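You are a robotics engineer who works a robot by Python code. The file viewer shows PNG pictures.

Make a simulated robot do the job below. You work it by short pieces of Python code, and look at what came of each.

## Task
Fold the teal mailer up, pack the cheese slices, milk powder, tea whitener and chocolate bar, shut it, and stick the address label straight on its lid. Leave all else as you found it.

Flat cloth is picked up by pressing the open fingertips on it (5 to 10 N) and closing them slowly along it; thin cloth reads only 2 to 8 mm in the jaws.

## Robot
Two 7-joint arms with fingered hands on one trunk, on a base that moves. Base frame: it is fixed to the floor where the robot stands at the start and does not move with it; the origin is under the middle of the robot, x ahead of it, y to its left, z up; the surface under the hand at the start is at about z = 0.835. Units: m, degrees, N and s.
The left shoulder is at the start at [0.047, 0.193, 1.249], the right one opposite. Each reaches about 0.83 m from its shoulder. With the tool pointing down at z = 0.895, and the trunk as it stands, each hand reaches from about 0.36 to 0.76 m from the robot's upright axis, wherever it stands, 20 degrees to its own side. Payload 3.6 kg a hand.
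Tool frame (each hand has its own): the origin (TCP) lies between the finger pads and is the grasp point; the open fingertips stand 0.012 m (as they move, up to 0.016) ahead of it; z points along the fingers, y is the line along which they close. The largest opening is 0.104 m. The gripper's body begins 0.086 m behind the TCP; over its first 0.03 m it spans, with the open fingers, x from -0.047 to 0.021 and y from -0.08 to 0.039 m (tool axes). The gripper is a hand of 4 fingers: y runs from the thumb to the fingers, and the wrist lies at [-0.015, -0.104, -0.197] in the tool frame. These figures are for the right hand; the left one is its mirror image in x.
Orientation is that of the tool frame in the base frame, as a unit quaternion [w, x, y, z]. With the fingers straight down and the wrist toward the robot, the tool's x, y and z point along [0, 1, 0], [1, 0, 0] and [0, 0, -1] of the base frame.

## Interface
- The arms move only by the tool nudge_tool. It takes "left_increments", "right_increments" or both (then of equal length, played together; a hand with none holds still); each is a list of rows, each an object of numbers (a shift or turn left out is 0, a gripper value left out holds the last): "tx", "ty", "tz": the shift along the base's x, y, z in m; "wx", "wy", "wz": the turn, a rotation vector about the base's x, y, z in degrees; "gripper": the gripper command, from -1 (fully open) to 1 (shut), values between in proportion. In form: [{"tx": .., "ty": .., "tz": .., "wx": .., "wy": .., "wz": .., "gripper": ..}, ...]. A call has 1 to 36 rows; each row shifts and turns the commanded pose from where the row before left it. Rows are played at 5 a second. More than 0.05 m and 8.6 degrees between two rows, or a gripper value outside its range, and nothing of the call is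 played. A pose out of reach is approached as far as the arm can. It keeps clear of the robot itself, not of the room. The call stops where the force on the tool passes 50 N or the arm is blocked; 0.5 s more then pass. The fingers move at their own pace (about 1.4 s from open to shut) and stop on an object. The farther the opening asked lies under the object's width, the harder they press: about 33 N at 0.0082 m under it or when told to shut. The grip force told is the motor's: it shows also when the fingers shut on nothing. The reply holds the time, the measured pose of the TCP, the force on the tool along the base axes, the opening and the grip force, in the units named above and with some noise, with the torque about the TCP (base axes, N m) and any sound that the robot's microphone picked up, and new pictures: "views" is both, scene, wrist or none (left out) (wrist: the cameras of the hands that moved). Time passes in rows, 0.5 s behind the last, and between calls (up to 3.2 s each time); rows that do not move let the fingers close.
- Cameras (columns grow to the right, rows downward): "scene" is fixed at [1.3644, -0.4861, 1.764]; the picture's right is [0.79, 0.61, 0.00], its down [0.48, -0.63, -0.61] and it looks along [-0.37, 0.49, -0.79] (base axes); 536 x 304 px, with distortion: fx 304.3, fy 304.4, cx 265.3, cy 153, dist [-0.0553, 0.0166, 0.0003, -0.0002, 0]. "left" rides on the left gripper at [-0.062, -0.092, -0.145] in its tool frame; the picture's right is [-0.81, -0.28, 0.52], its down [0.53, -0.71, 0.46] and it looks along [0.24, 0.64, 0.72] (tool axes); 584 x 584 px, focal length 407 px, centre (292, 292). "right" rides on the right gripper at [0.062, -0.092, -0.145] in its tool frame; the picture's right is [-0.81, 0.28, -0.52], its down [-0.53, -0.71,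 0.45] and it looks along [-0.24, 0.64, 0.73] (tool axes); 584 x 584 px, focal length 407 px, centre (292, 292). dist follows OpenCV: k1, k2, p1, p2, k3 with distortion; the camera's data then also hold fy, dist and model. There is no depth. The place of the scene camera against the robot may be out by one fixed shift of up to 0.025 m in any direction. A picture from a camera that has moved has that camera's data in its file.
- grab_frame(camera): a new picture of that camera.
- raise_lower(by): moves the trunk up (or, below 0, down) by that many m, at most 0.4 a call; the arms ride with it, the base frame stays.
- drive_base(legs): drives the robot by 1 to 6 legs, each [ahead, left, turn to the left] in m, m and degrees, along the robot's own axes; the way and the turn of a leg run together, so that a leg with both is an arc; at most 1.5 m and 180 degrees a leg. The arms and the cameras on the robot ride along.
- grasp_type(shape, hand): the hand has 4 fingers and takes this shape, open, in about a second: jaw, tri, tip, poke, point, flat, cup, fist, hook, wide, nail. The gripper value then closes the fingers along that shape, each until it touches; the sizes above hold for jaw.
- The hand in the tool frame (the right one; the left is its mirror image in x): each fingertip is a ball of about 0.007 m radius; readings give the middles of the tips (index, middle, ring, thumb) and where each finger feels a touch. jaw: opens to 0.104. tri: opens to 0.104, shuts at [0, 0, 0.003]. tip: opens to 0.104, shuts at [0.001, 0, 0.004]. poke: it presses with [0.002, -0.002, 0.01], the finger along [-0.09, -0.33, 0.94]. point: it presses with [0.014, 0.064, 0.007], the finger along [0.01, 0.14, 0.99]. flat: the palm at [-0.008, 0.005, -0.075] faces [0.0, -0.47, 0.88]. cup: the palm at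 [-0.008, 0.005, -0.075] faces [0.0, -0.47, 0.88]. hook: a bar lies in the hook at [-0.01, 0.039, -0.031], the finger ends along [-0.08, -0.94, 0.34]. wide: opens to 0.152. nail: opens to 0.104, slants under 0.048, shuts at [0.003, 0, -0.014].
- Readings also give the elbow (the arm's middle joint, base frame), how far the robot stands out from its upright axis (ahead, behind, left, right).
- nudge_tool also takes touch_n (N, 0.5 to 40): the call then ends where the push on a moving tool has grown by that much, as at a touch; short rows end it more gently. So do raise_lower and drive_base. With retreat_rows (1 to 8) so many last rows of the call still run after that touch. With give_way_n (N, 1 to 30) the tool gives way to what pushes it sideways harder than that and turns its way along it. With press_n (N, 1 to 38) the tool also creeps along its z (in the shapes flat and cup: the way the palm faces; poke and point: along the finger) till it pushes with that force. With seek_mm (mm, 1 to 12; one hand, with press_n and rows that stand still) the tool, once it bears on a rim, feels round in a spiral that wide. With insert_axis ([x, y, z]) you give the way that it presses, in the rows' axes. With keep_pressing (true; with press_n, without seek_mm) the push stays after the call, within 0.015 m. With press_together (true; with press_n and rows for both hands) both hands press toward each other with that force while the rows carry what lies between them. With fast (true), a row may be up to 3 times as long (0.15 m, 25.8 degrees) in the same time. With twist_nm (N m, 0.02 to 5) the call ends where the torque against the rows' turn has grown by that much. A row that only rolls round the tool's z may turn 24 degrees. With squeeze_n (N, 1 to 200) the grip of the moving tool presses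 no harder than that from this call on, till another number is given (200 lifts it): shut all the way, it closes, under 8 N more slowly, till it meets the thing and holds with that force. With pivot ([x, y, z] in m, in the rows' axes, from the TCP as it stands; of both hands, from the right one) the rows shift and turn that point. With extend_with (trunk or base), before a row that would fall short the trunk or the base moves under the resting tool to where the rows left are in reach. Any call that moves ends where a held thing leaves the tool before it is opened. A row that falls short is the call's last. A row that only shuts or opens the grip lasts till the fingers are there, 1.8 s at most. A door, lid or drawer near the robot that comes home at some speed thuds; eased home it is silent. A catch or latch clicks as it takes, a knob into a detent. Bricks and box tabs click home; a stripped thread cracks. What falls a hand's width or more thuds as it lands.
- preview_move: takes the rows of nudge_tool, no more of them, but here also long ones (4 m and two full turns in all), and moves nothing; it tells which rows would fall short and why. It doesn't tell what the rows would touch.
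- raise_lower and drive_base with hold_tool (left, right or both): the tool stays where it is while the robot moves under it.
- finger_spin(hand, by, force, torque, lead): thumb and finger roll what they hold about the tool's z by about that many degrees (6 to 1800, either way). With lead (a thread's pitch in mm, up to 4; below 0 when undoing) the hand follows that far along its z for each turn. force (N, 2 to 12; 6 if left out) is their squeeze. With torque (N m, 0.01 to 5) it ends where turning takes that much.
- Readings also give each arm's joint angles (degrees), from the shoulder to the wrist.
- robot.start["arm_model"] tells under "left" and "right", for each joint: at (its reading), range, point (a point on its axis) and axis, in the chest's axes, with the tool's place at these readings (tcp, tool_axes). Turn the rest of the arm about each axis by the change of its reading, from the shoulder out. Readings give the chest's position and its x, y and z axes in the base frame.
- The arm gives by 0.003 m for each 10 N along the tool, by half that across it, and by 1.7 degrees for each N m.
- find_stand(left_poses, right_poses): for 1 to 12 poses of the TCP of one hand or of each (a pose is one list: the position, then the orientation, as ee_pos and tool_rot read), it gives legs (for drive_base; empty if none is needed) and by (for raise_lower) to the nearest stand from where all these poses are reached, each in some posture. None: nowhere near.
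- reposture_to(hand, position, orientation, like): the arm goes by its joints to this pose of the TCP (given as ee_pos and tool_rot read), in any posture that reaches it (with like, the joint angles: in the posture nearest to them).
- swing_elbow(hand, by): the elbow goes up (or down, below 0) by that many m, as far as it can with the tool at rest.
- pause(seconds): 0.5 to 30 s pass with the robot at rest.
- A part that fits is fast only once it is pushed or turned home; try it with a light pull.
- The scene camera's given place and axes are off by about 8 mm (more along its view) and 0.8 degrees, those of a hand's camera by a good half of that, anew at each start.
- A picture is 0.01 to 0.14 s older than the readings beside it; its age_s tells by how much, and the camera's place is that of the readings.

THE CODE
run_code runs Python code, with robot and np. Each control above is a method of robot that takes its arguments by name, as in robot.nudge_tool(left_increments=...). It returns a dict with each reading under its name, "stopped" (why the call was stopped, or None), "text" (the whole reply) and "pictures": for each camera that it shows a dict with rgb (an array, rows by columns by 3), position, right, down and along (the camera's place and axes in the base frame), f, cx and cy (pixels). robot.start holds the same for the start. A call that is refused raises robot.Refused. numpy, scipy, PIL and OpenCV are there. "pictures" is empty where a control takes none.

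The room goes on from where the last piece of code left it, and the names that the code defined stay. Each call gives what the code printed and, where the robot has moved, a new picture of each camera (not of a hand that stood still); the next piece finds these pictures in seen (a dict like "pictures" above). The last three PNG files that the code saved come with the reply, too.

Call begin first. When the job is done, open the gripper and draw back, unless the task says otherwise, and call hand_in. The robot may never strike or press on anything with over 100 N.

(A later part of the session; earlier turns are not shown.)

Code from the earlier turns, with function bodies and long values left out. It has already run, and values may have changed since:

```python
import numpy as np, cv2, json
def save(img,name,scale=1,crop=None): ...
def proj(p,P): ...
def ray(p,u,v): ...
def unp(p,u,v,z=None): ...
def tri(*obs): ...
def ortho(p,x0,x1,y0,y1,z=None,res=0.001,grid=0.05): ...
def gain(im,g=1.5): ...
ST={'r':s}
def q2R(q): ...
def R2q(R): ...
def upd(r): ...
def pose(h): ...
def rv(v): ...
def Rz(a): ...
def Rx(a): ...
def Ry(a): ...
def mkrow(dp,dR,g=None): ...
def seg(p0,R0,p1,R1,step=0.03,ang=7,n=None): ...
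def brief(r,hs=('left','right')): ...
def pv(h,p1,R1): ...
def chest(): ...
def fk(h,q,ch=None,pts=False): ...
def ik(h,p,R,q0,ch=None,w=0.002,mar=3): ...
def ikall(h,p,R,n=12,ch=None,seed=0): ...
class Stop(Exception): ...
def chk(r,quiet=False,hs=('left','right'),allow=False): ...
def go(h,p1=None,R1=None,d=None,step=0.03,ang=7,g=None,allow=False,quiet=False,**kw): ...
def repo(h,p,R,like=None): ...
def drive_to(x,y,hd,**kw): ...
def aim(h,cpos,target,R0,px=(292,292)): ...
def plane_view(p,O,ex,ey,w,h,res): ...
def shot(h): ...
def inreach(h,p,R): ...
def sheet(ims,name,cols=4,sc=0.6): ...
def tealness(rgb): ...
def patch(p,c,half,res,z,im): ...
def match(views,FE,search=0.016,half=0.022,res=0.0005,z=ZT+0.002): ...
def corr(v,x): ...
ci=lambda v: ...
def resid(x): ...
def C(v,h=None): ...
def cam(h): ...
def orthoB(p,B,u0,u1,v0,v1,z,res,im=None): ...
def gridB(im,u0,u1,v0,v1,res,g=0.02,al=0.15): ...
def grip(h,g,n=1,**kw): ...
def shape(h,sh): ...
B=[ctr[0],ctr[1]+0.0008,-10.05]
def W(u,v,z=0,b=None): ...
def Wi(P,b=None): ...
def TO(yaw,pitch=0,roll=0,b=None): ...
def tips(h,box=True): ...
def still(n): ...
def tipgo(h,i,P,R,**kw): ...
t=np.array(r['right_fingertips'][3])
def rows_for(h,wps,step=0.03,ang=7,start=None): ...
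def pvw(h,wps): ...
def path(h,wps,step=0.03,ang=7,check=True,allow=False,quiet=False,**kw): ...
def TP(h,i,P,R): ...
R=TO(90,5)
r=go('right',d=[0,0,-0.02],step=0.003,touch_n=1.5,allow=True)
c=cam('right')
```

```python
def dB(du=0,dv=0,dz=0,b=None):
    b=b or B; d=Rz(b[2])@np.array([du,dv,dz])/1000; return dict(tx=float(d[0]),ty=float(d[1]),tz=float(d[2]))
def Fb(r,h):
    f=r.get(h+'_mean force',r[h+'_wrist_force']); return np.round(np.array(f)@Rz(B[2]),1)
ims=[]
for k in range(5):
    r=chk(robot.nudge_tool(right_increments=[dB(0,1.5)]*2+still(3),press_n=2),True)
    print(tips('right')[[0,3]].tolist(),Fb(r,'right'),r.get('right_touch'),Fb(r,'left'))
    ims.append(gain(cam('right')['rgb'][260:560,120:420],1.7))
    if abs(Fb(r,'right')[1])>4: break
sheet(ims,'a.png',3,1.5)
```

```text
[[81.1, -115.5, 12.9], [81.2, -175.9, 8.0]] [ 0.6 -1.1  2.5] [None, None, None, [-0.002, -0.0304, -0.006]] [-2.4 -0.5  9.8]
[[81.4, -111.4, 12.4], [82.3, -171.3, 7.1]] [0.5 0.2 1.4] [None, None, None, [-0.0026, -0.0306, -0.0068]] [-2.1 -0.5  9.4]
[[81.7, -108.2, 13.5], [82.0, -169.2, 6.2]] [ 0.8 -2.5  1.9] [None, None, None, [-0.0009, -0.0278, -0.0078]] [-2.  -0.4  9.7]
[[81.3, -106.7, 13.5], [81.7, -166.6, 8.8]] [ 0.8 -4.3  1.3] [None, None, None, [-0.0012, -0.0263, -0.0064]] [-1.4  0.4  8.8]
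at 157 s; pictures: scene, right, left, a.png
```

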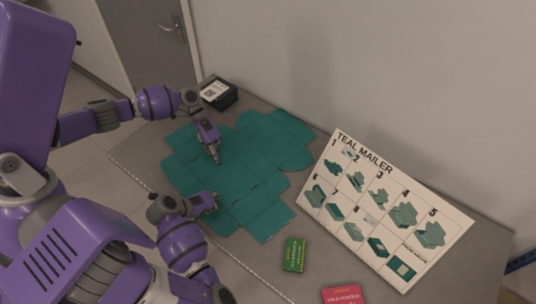

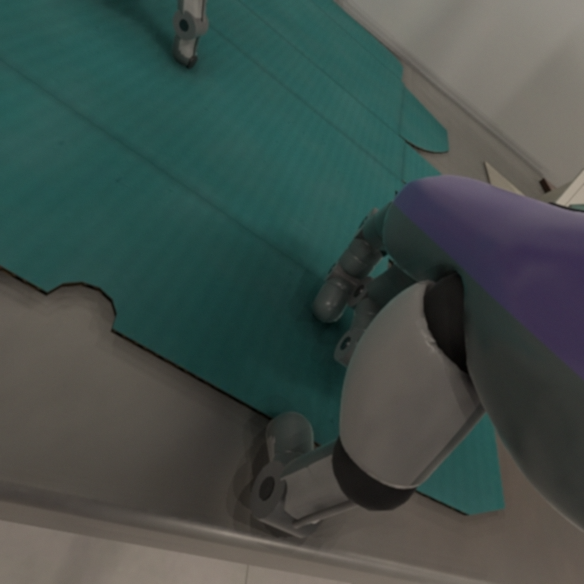

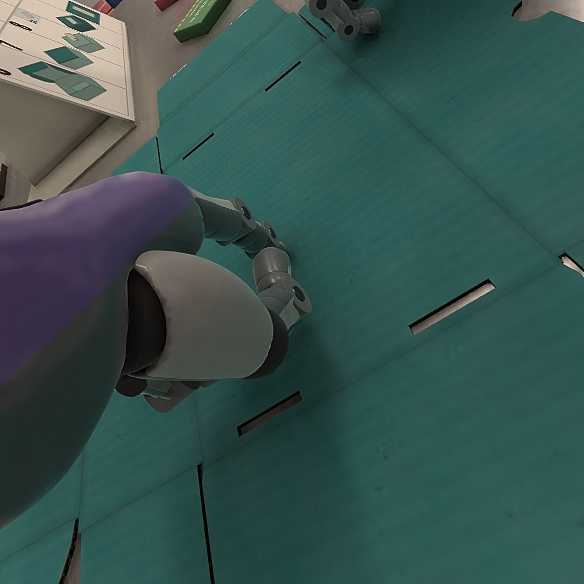

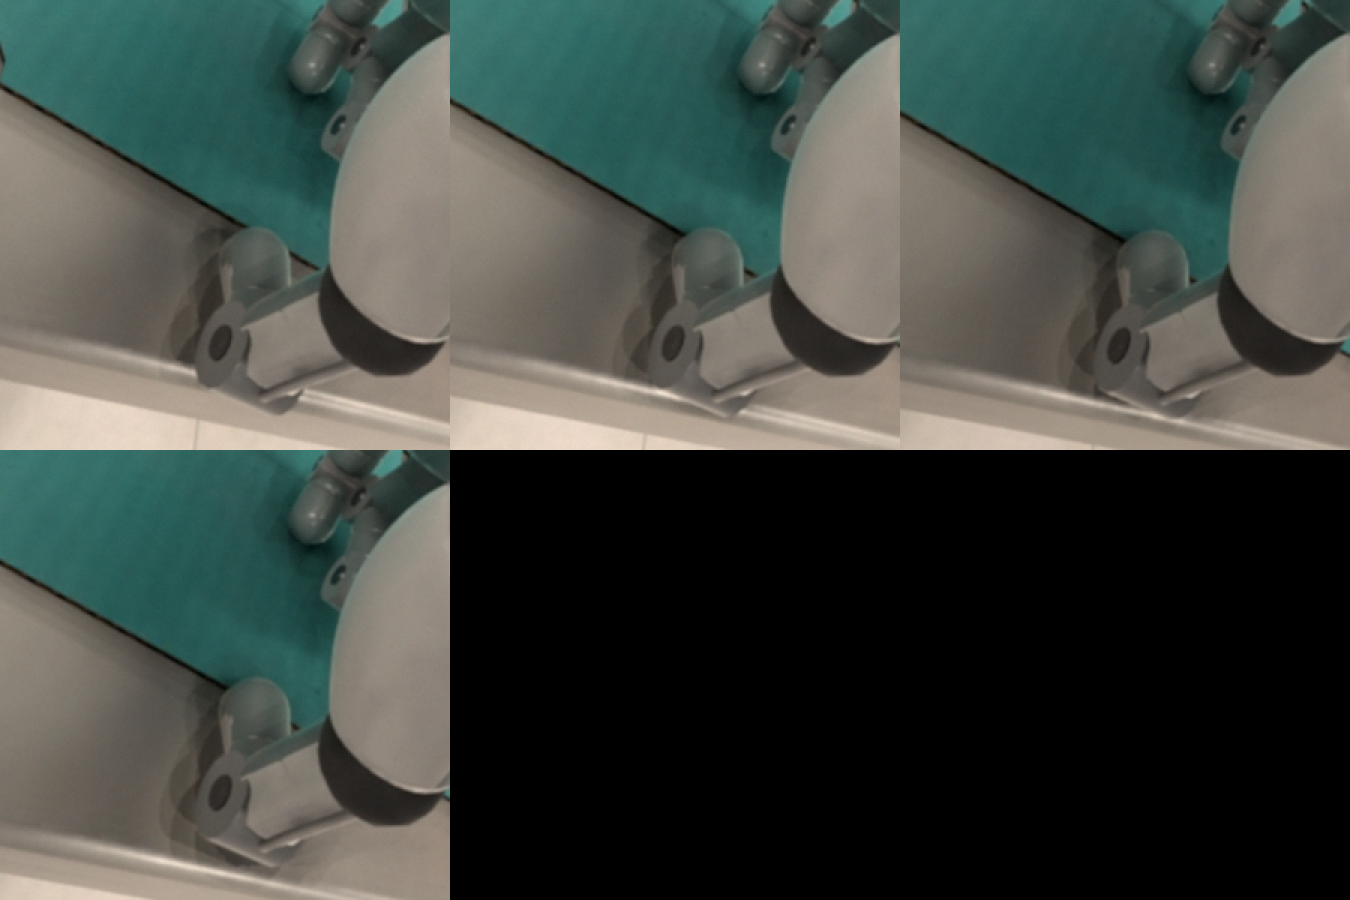

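```python
ims=[];ims2=[]
for k in range(5):
    r=chk(robot.nudge_tool(right_increments=[dB(0,0.15+0.2*k,1.5)]*2+still(3)),True)
    print(tips('right')[[0,3]].tolist(),Fb(r,'right'),r.get('right_touch'),Fb(r,'left'))
    ims.append(gain(cam('right')['rgb'][200:560,0:420],1.7))
sheet(ims,'a.png',3,1.2)
```

```text
[[81.6, -104.9, 15.3], [82.2, -165.6, 8.4]] [ 1.2 -3.4 -0.3] [None, None, None, [-0.0018, -0.0259, -0.006]] [-1.3  1.8 10.2]
[[81.2, -105.0, 16.4], [81.8, -166.3, 10.0]] [ 0.  -4.8 -1.4] [None, None, None, [-0.0026, -0.0271, -0.0057]] [-1.6  2.6 10.3]
[[81.2, -104.7, 20.4], [80.9, -164.8, 14.3]] [ 0.7 -6.6 -1.2] [None, None, None, [-0.0032, -0.0252, -0.0064]] [-1.5  2.4  9.5]
[[80.6, -104.8, 21.6], [82.0, -164.8, 16.9]] [ 2.5 -7.4 -1.3] [None, None, None, [-0.0028, -0.0261, -0.006]] [-1.2  2.2 10. ]
[[82.1, -103.5, 27.5], [82.9, -163.8, 20.4]] [ 2.2 -8.8 -1.2] [None, None, None, [-0.0023, -0.0273, -0.0062]] [-1.1  2.3  9.7]
at 163 s; pictures: scene, right, left, a.png
```

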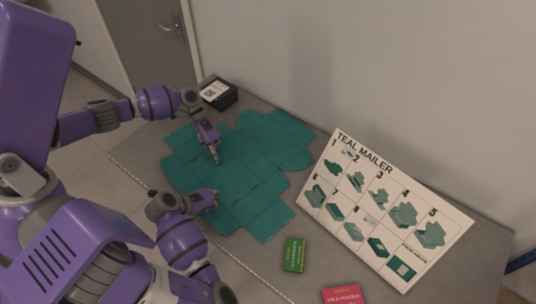

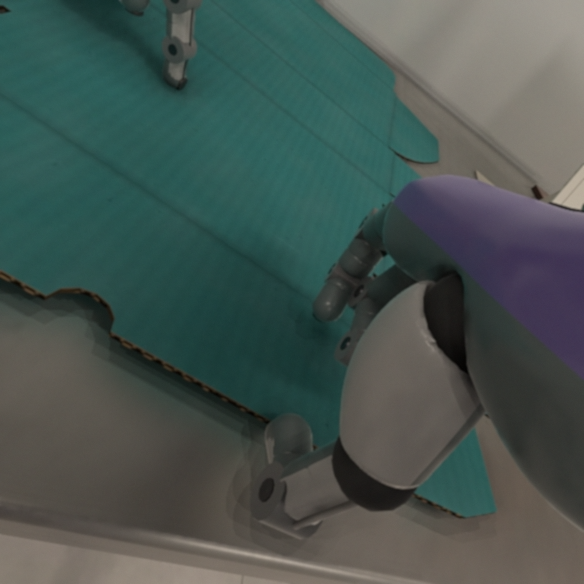

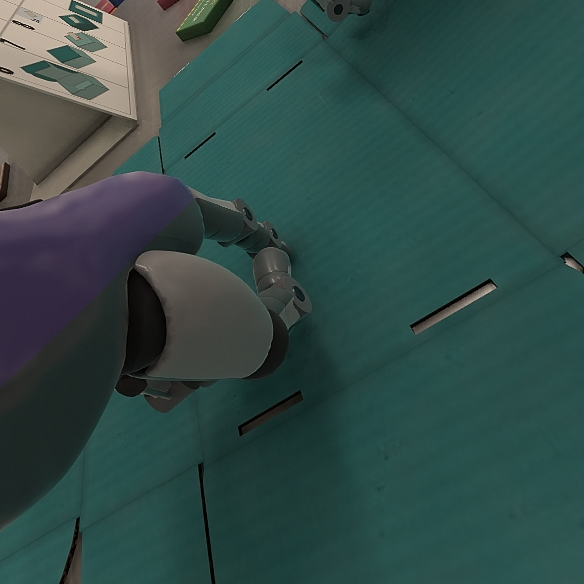

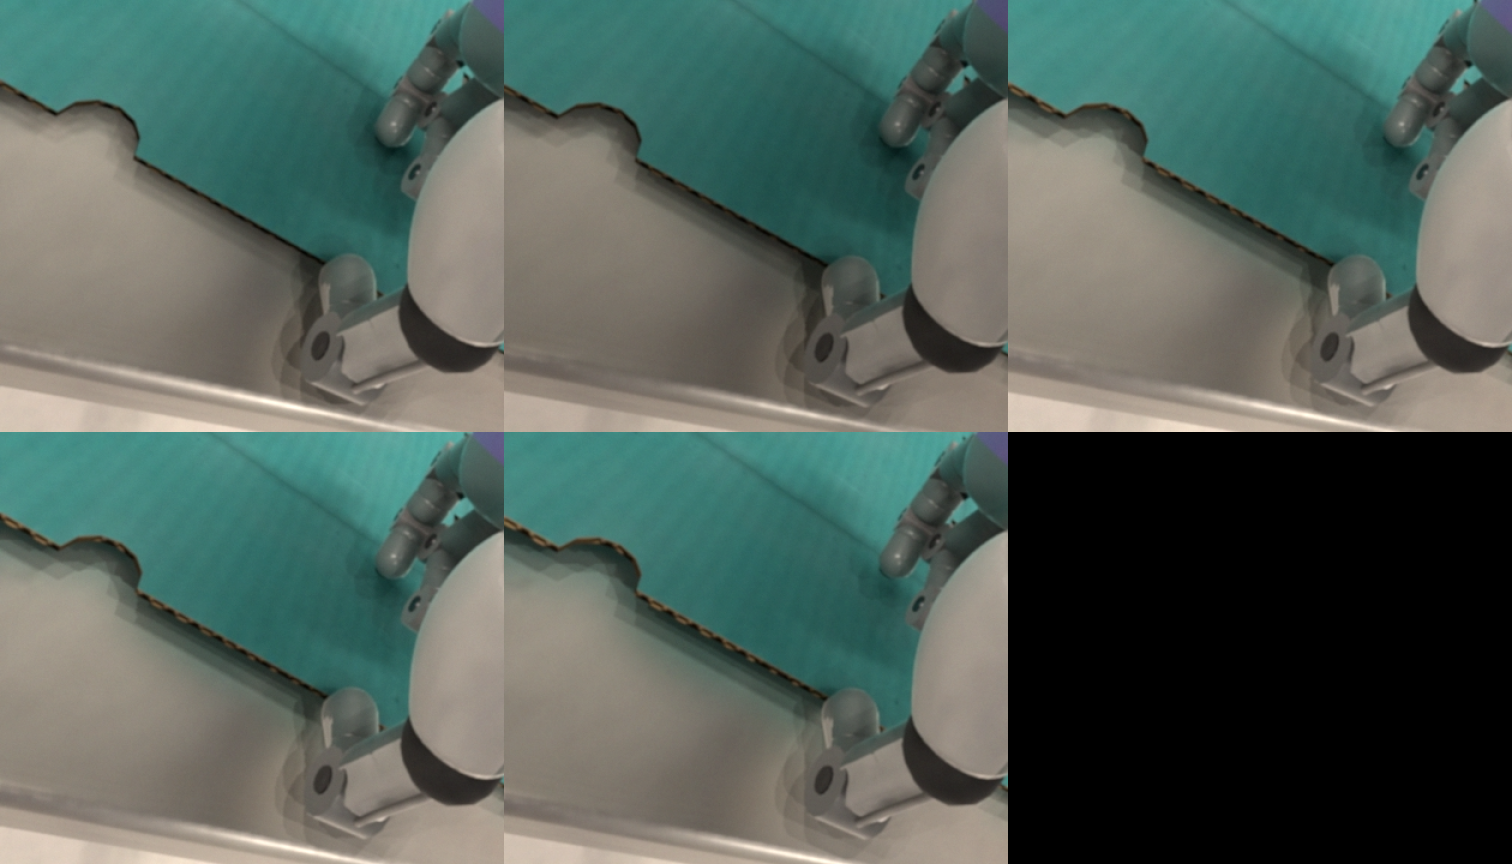

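```python
def arc(a0,a1,r0,r1,n):
    A=np.radians(np.linspace(a0,a1,n+1)); Rr=np.linspace(r0,r1,n+1)
    return np.c_[Rr*np.cos(A),Rr*np.sin(A)]
ims=[]
for a0,a1,r0,r1 in [(7,15,79.6,80.1),(15,25,80.1,80.1),(25,35,80.1,80.1),(35,45,80.1,80.1)]:
    d=np.diff(arc(a0,a1,r0,r1,4),axis=0)
    r=chk(robot.nudge_tool(right_increments=[dB(0,-a,b) for a,b in d]+still(3)),True)
    print(a1,tips('right')[[0,3]].tolist(),Fb(r,'right'),r.get('right_touch'),Fb(r,'left'))
    ims.append(gain(cam('right')['rgb'],1.7))
    if np.linalg.norm(Fb(r,'right'))>12 or not r.get('right_touch'): break
sheet(ims,'a.png',2,1)
```

```text
15 [[81.4, -101.1, 37.0], [82.0, -161.4, 29.9]] [ 1.2 -9.9 -0.6] [None, None, None, [-0.0017, -0.0258, -0.0056]] [-0.7  2.6  9. ]
25 [[81.6, -93.2, 52.7], [81.6, -152.4, 47.2]] [ 0.2 -0.3  0.3] None [-0.8  1.8 10. ]
at 166 s; pictures: scene, right, a.png
```

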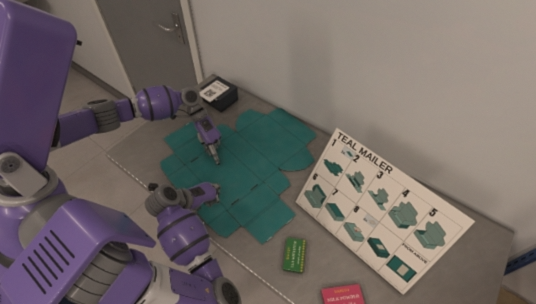

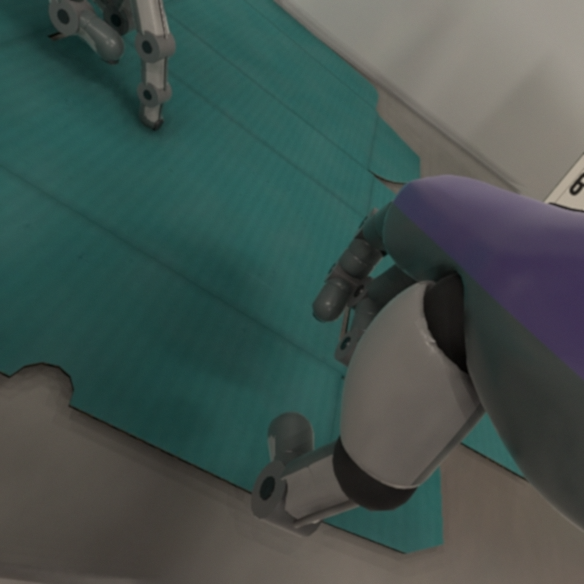

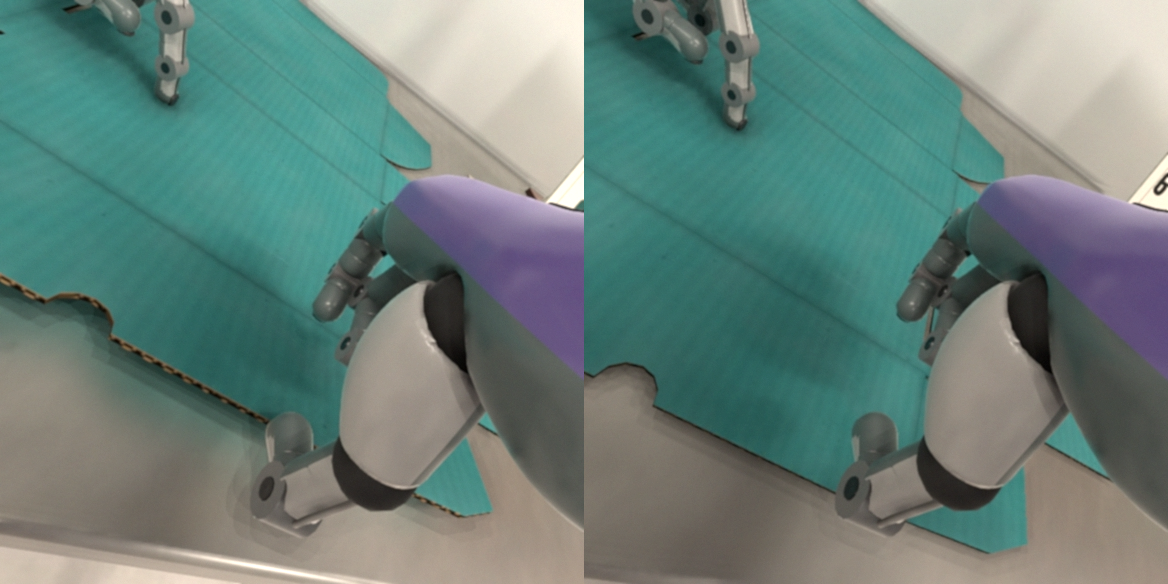

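```python
ZT=0.8355
# panels in flat blank coords (mm): name:(parent, hinge point, hinge axis (fold-up positive), polygon)
def mir(P): return [(-a,b) for a,b in P]
PAN={'base':(None,None,None,[(-129,-81),(129,-81),(129,81),(-129,81)]),
 'front':('base',(0,-81.5),(-1,0),[(-126,-81.5),(-126,-162.5),(-11,-162.5),(-8,-155),(0,-151.5),(8,-155),(11,-162.5),(126,-162.5),(126,-81.5)]),
 'back':('base',(0,81.5),(1,0),[(-126,81.5),(-126,164),(126,164),(126,81.5)]),
 'lid':('back',(0,164),(1,0),[(-118,164),(-118,324),(118,324),(118,164)]),
 'tuck':('lid',(0,324),(1,0),[(-113,324),(-113,385),(-108,396),(-98,400),(98,400),(108,396),(113,385),(113,324)])}
for sg,n in ((1,'R'),(-1,'L')):
    f=(lambda P:P) if sg>0 else mir
    PAN['ef'+n]=('front',(sg*126,0),(0,-sg),f([(126,-84),(204,-84),(204,-144),(179,-157),(126,-160)]))
    PAN['eb'+n]=('back',(sg*126,0),(0,-sg),f([(126,85),(204,85),(204,145),(179,158),(126,161)]))
    PAN['w'+n]=('lid',(sg*118,0),(0,-sg),f([(118,166),(135,170),(155,184),(172,205),(189,233),(189,292),(118,317)]))
    PAN['s'+n]=('base',(sg*129,0),(0,-sg),f([(129,-83),(211,-83),(211,83),(129,83)]))
    PAN['t'+n]=('s'+n,(sg*211,0),(0,-sg),f([(211,-79),(217,-79),(217,79),(211,79)]))
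    PAN['i'+n]=('t'+n,(sg*217,0),(0,-sg),f([(217,-78),(295,-76),(295,-56),(299,-55),(299,-30),(295,-29),(295,29),(299,30),(299,55),(295,56),(295,76),(217,78)]))
    PAN['slotA'+n]=('base',(0,0),(1,0),f([(120,27),(125,27),(125,60),(120,60)]))
    PAN['slotB'+n]=('base',(0,0),(1,0),f([(120,-27),(125,-27),(125,-60),(120,-60)]))
ANG={}
def pT(n,A):
    par,hp,ax,_=PAN[n]
    if par is None: return np.eye(3),np.zeros(3)
    R,t=pT(par,A); Rl=rv(np.array([ax[0],ax[1],0])*A.get(n,0)); h=np.array([hp[0],hp[1],1.5])
    return R@Rl, t+R@(h-Rl@h)
def PP(n,u,v,w=1.5,A=None):
    R,t=pT(n,ANG if A is None else A); return R@np.array([u,v,w])+t
def overlay(c,A=None,b=None,sc=2,g=1.6,w=1.5,names=None,col=(255,255,0)):
    A=ANG if A is None else A
    im=cv2.resize(gain(c['rgb'],g),None,fx=sc,fy=sc,interpolation=cv2.INTER_CUBIC)
    for n in (names or PAN):
        P=np.array([W(*PP(n,u,v,w,A),b=b) for u,v in PAN[n][3]]); P=np.vstack([P,P[:1]])
        for a,e in zip(P[:-1],P[1:]):
            uv=(proj(c,np.linspace(a,e,8))+0.5)*sc-0.5
            for x,y in zip(uv[:-1],uv[1:]):
                if np.all(np.isfinite([x,y])) and np.abs([x,y]).max()<3000: cv2.line(im,tuple((x*16).astype(int)),tuple((y*16).astype(int)),col,1,cv2.LINE_AA,4)
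    return im
go('left',d=[0,0,0.10],quiet=True)
go('right',W(130,-100,130),quiet=True)
shape('right','point')
cl,cr,cs=cam('left'),cam('right'),cam('scene')
save(overlay(cl,w=3),'a.png');save(overlay(cr,w=3),'b.png');save(overlay(cs,sc=3,w=3),'c.png')
```

```text
at 170 s; pictures: scene, right, left, a.png, b.png, c.png
```

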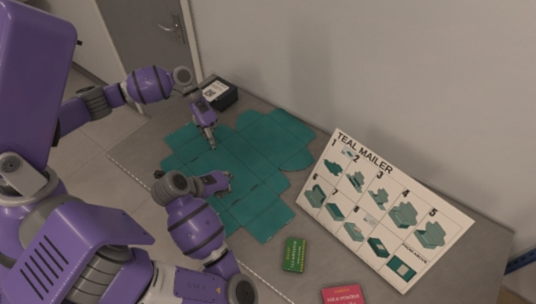

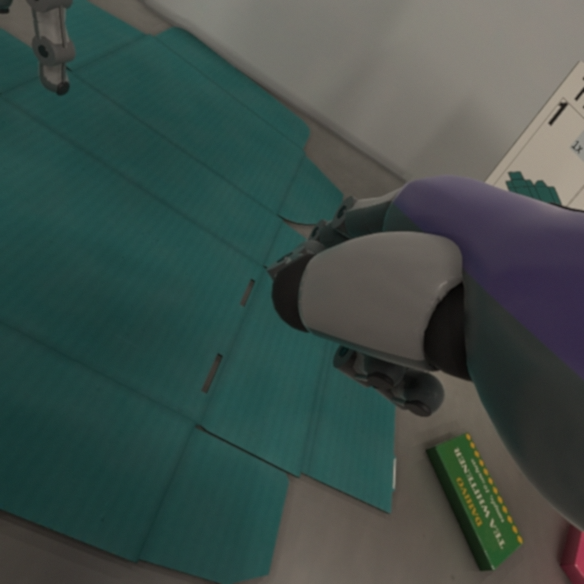

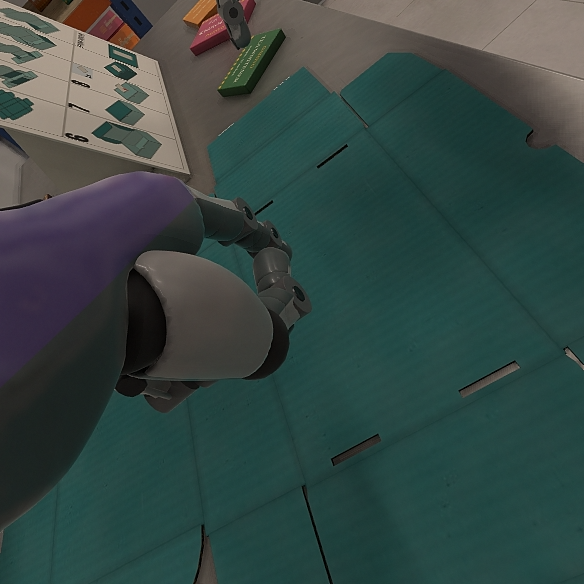

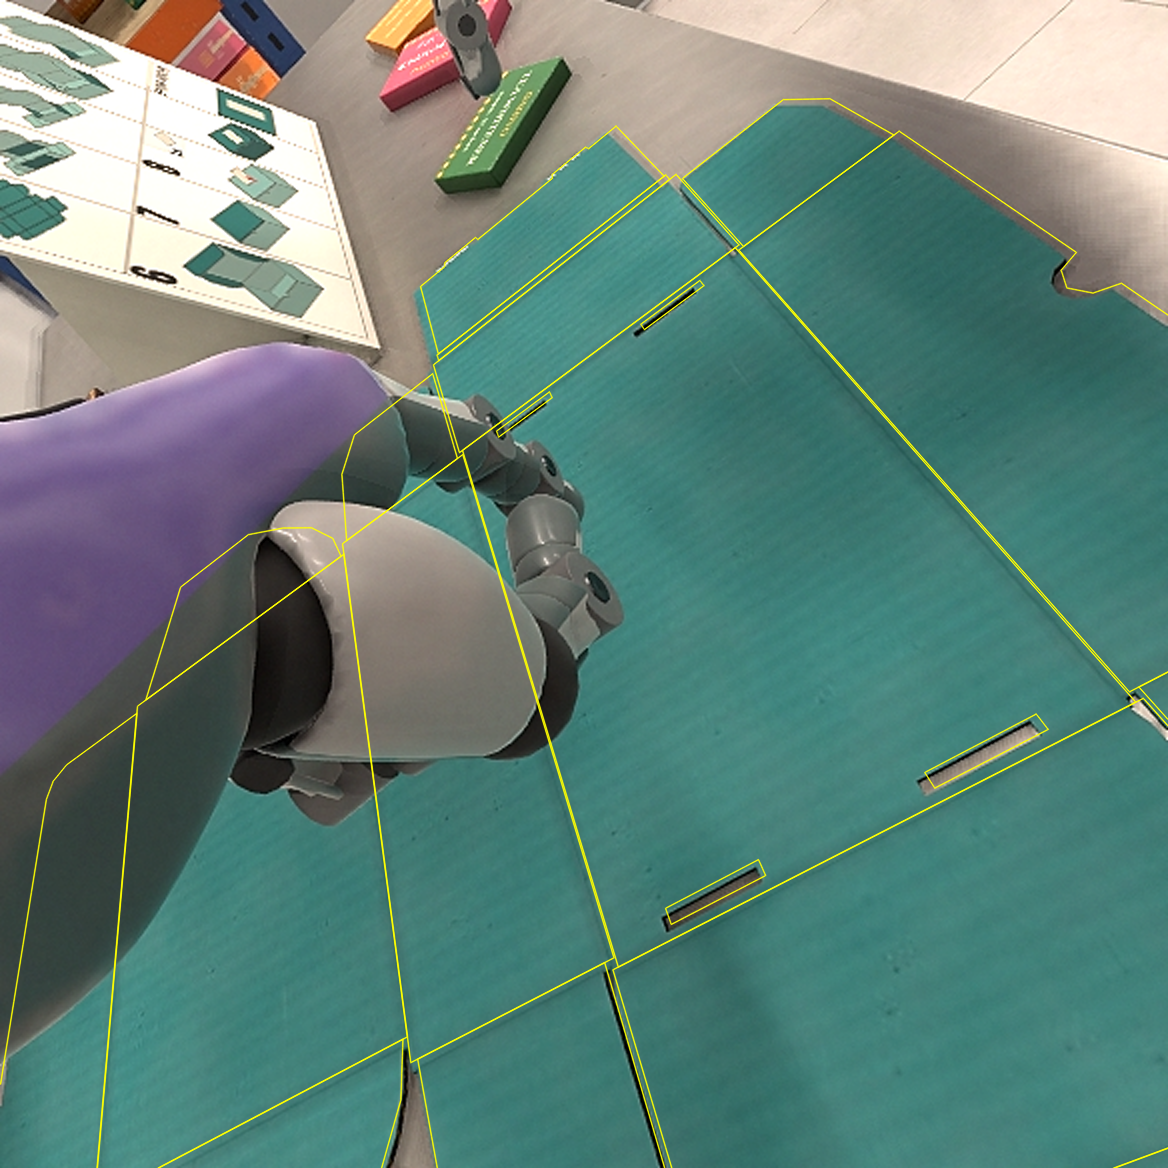

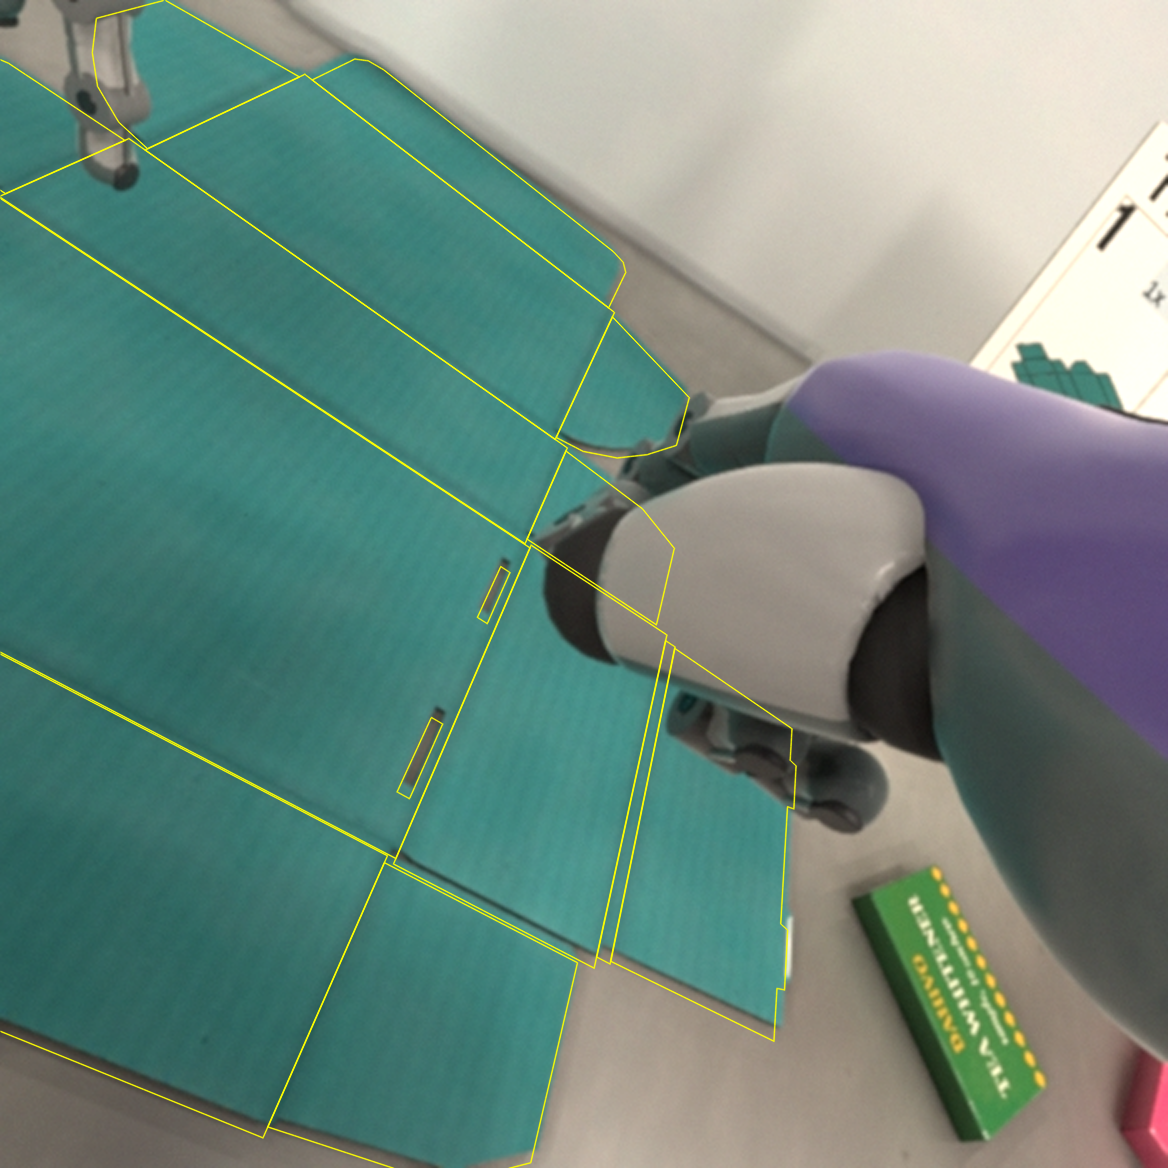

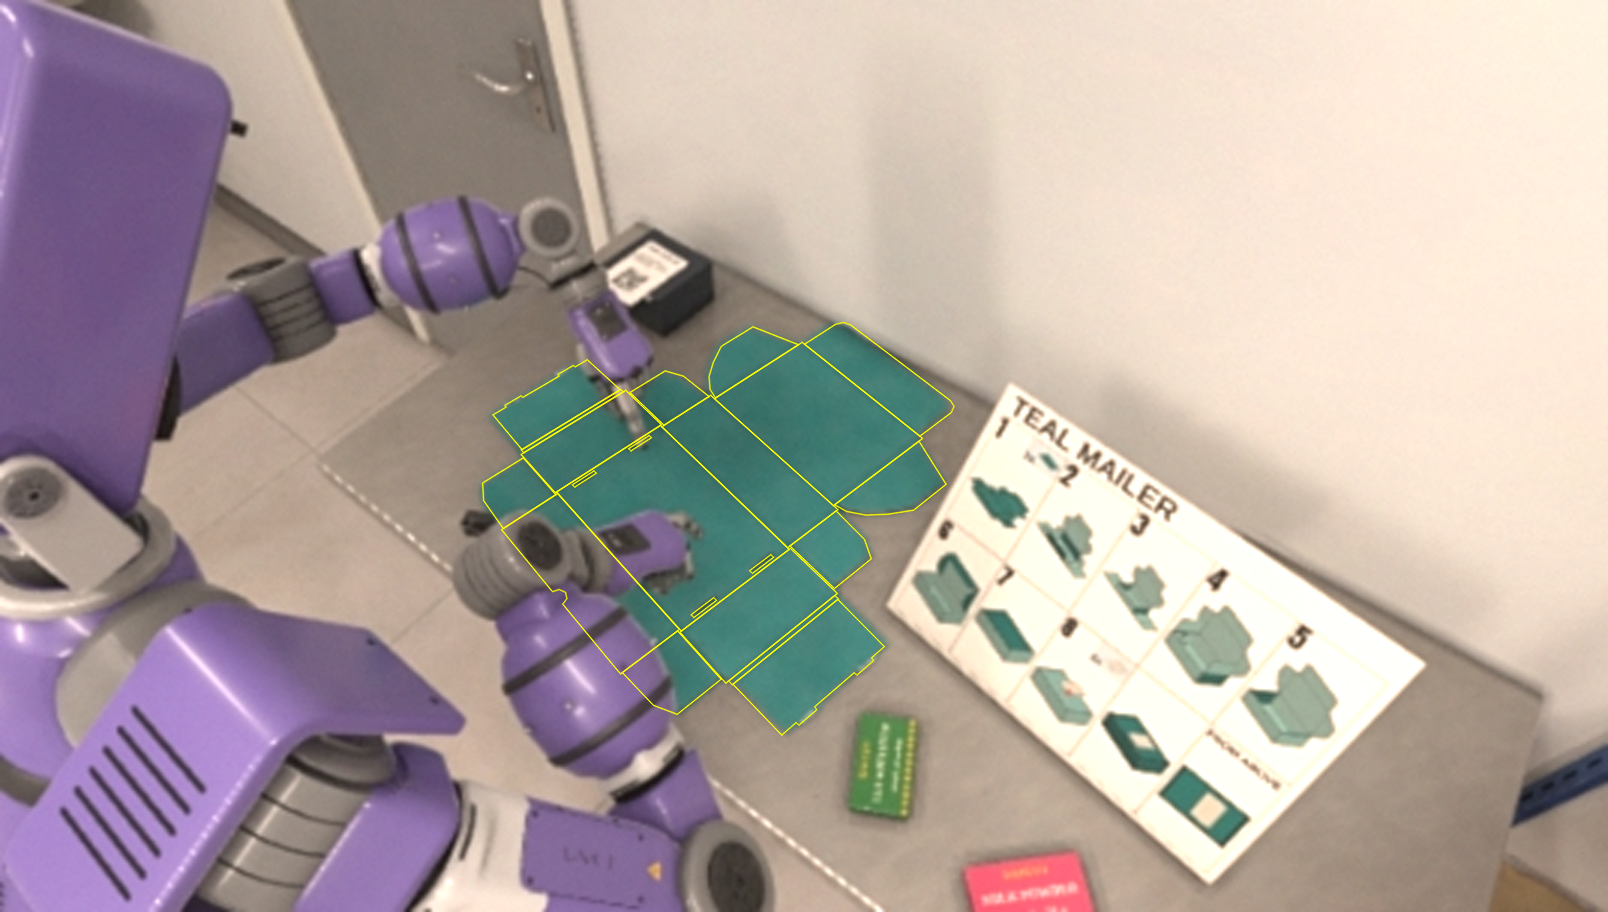

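```python
B=[B[0]-0.001,B[1]+0.0018,-9.7]
chk(robot.pause(seconds=0.5),True)
R=TO(90,10)
path('left',[TP('left',0,W(-130,80,110),TO(45,5)),TP('left',0,W(-166,177,30),R)])
path('right',[TP('right',0,W(166,177,30),R)])
for h,sg in (('left',-1),('right',1)):
    go(h,*TP(h,0,W(sg*166,177,20),R),quiet=True)
    r=go(h,d=[0,0,-0.022],step=0.003,touch_n=1.5,allow=True,quiet=True); print(tips(h)[0])
```

```text
L p [0.6847 0.0674 0.8537] F [0.3, 0.2, 0.2] T [-0.02, 0.0, 0.01] w 0.0 gf 0.1 J [67.3, 30.4, -58.9, 74.5, 27.4, -45.1, 37.8]
  > left joints allow a turn about the tool's z of: [30.0, -100.0]
  > stops so far: 1
R p [1.0391 0.0042 0.8581] F [0.1, -0.7, 0.0] T [0.0, -0.03, -0.03] w 0.0961 gf 0.2 J [51.8, 37.0, -45.2, 95.0, 10.6, -63.8, 55.3]
  > right joints allow a turn about the tool's z of: [130.0, -130.0]
  > stops so far: 1
L p [0.6845 0.0649 0.8304] F [-0.1, 0.1, 1.2] T [0.06, -0.03, 0.0] w 0.0 gf 0.0 J [65.5, 29.1, -58.9, 71.6, 25.5, -41.8, 37.9]
STOPPED: stopped in row 7 (left hand): the force on the tool changed by as much as was asked; the commanded pose now lies on the row's line, as far along as the tool got
  > left_touch: [[-0.0139, 0.0613, 0.0062], -, -, -]
  > left joints allow a turn about the tool's z of: [20.0, -90.0]
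  > stops so far: 1
  > stopped in row 7 (left hand): the force on the tool changed by as much as was asked; the commanded pose now lies on the row's line, as far along as the tool got
[-165.9  176.7    5.7]
R p [1.0394 0.0037 0.8308] F [0.0, 0.0, 1.1] T [0.09, 0.0, -0.03] w 0.0001 gf 0.1 J [49.8, 35.0, -45.4, 90.8, 7.1, -59.9, 56.8]
STOPPED: stopped in row 8 (right hand): the force on the tool changed by as much as was asked; the commanded pose now lies on the row's line, as far along as the tool got
  > left_touch: [[-0.0145, 0.0624, 0.0053], -, -, -]
  > right_touch: [[0.014, 0.0626, 0.0063], -, -, -]
  > right joints allow a turn about the tool's z of: [120.0, -120.0]
  > stops so far: 1
  > stopped in row 8 (right hand): the force on the tool changed by as much as was asked; the commanded pose now lies on the row's line, as far along as the tool got
[165.8 176.1   6.6]
at 181 s; pictures: scene, right, left
```

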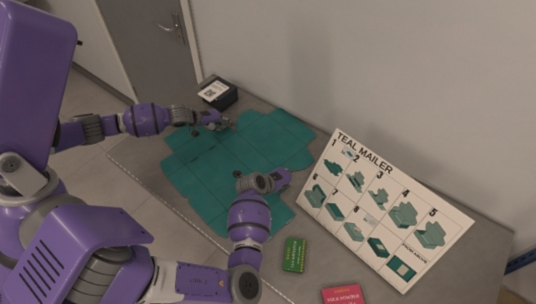

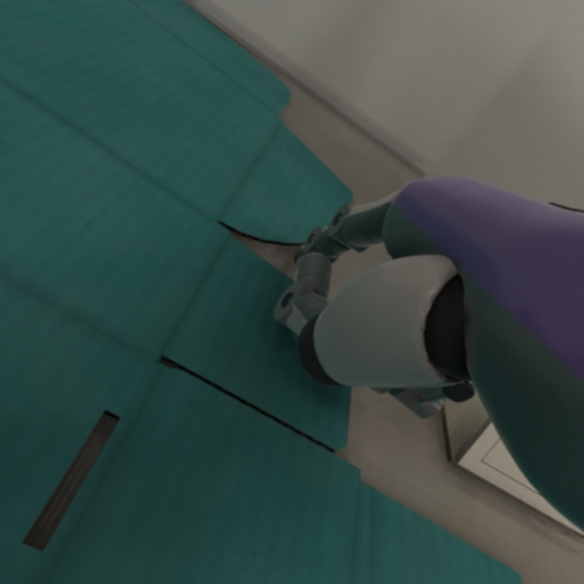

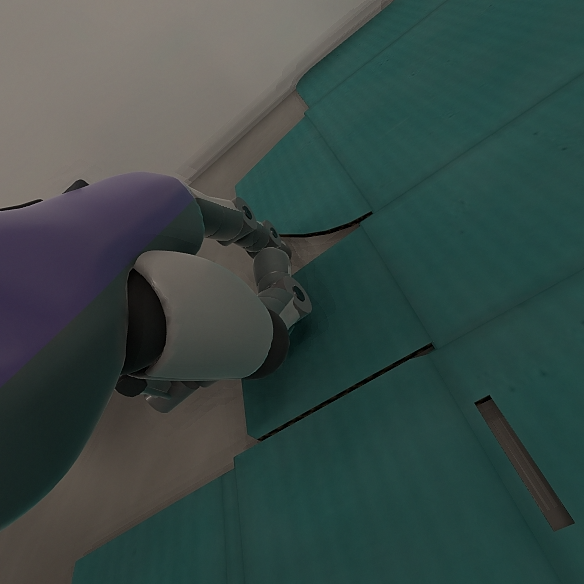

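```python
def both(wl,wr,step=0.02,ang=6,n=None,allow=False,quiet=False,**kw):
    sl,sr=pose('left'),pose('right'); L=[];Rr=[]
    for (pl,Rl),(pr,Rq) in zip(wl,wr):
        pl=np.array(pl,float);pr=np.array(pr,float)
        k=n or max(len(seg(*sl,pl,Rl,step,ang)),len(seg(*sr,pr,Rq,step,ang)))
        L+=seg(*sl,pl,Rl,n=k);Rr+=seg(*sr,pr,Rq,n=k); sl=(pl,Rl);sr=(pr,Rq)
    for i in range(0,len(L),36):
        r=chk(robot.nudge_tool(left_increments=L[i:i+36],right_increments=Rr[i:i+36],**kw),quiet or i+36<len(L),allow=allow)
        if r.get('stopped'): break
    return r
B2=[0.827,-0.165,0.0]
w={}
for h,sg in (('left',-1),('right',1)):
    p,R=pose(h); t0=tips(h,False)[0]
    d1=W(sg*166,165,0)-t0; d2=W(sg*166,165,0,b=B2)-t0; d1[2]=d2[2]=0
    w[h]=[(p+d1,R),(p+d2,R)]; print(pvw(h,w[h]))
both(w['left'],w['right'],step=0.005)
B=B2
print(tips('left')[0],tips('right')[0])
cl,cr=cam('left'),cam('right')
sheet([overlay(cl,w=3,sc=1.5),overlay(cr,w=3,sc=1.5)],'a.png',2,1)
```

```text
every row is in reach
every row is in reach
L p [ 0.6368 -0.0594  0.8315] F [0.1, 0.3, 0.6] T [0.03, -0.01, 0.01] w 0.0961 gf 0.1 J [48.2, 49.0, -54.5, 103.6, 16.3, -47.3, 50.6]
R p [ 0.9976 -0.0646  0.8297] F [-0.2, 0.3, 1.7] T [0.09, -0.02, -0.05] w 0.0961 gf 0.1 J [41.0, 35.2, -46.0, 105.9, -1.3, -69.5, 62.7]
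  > left_touch: [[-0.0146, 0.0598, 0.0041], -, -, -]
  > right_touch: [[0.0129, 0.0618, 0.0045], -, -, -]
  > left joints allow a turn about the tool's z of: [30.0, -200.0]
  > right joints allow a turn about the tool's z of: [180.0, -230.0]
  > stops so far: 1
[-166.7  163.3    6.6] [168.7 163.8   5. ]
at 187 s; pictures: scene, right, left, a.png
```

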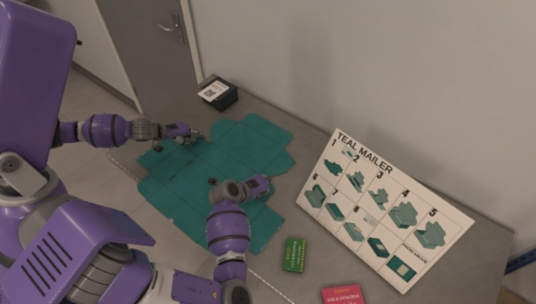

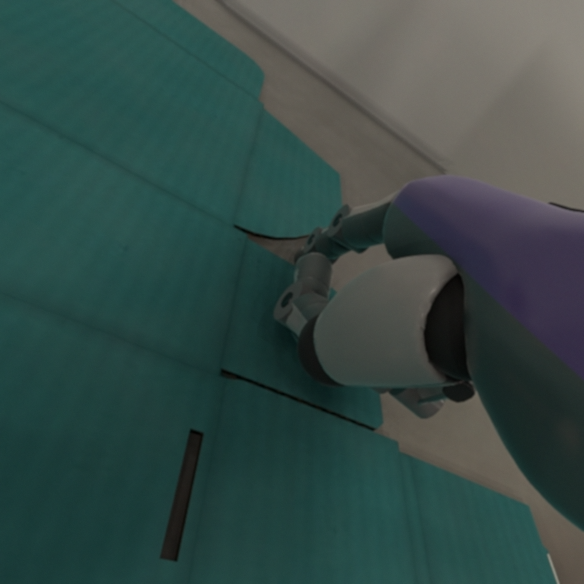

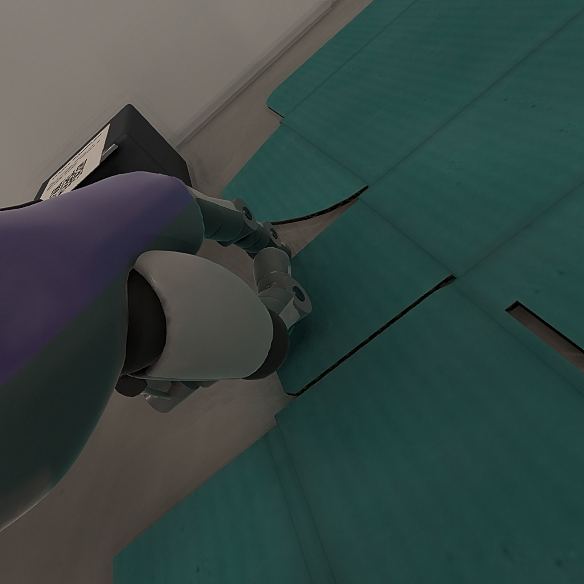

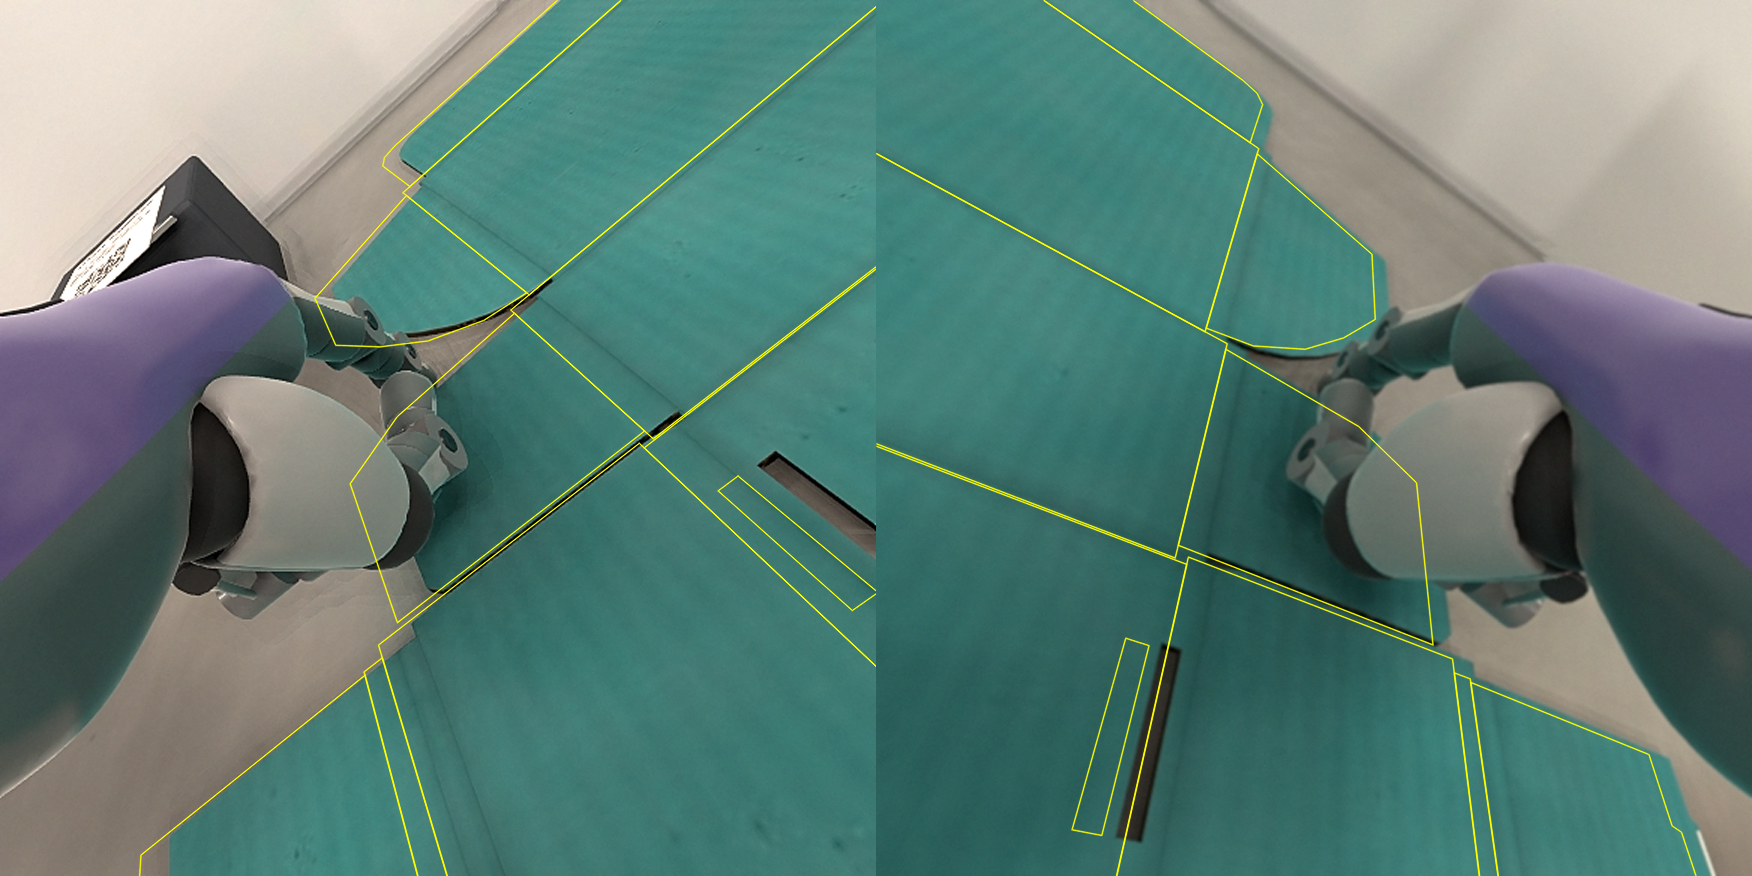

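```python
B=[0.837,-0.165,0.0]
pl,Rl=pose('left');pr,Rq=pose('right')
both([(pl+[0,0.003,0.005],Rl),(pl+[0,0.003,0.08],Rl)],[(pr+[0,0.003,0.005],Rq),(pr+[0,0.003,0.08],Rq)],quiet=True)
drive_to(0.83,-0.66,90)
def hold(h,u,v,R,F=15,i=0,z=3,via=None):
    path(h,(via or [])+[TP(h,i,W(u,v,z+25),R)],quiet=True)
    go(h,*TP(h,i,W(u,v,z+15),R),quiet=True)
    r=go(h,d=[0,0,-0.022],step=0.004,touch_n=2.0,allow=True,quiet=True)
    if not r.get('stopped'): raise Stop('no touch')
    r=chk(robot.nudge_tool(**{h+'_increments':still(8)},press_n=F,keep_pressing=True),True)
    print('hold',tips(h)[i],Fb(r,h)); return r
hold('left',-25,5,TO(0,-3))
shape('right','nail'); grip('right',0.1); chk(robot.pause(seconds=0.5),True)
R=TO(90,27)
wp=[TP('right',3,W(45,-185,60),R),TP('right',3,W(45,-185,-12),R)]
print(pvw('right',wp+[TP('right',3,W(45,-153,-12),R),TP('right',3,W(45,-140,45),R),TP('right',3,W(45,-60,70),R)]))
save(overlay(cam('left'),w=3,sc=1.5),'a.png')
save(gain(ortho(cam('left'),0.6,1.1,-0.4,-0.1,res=0.0005,grid=0.02),1.6),'b.png')
```

```text
base [0.8318, -0.6558, 90.2] [0.592, 0.26, 0.506, 0.44]
L p [ 0.7477 -0.1462  0.8475] F [0.1, 0.3, 1.6] T [-0.03, -0.06, 0.01] w 0.0002 gf 0.1 J [75.8, 30.9, -69.0, 72.3, 91.6, -63.8, -61.0]
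STOPPED: stopped in row 5 (left hand): the force on the tool changed by as much as was asked; the commanded pose now lies on the row's line, as far along as the tool got
  > left_touch: [[-0.0134, 0.0627, 0.0058], -, -, -]
  > left joints allow a turn about the tool's z of: [60.0, -220.0]
  > stops so far: 1
  > stopped in row 5 (left hand): the force on the tool changed by as much as was asked; the commanded pose now lies on the row's line, as far along as the tool got
hold [-24.9   6.    6.2] [-4.4 -0.6 12.1]
every row is in reach
at 201 s; pictures: scene, right, left, a.png, b.png
```

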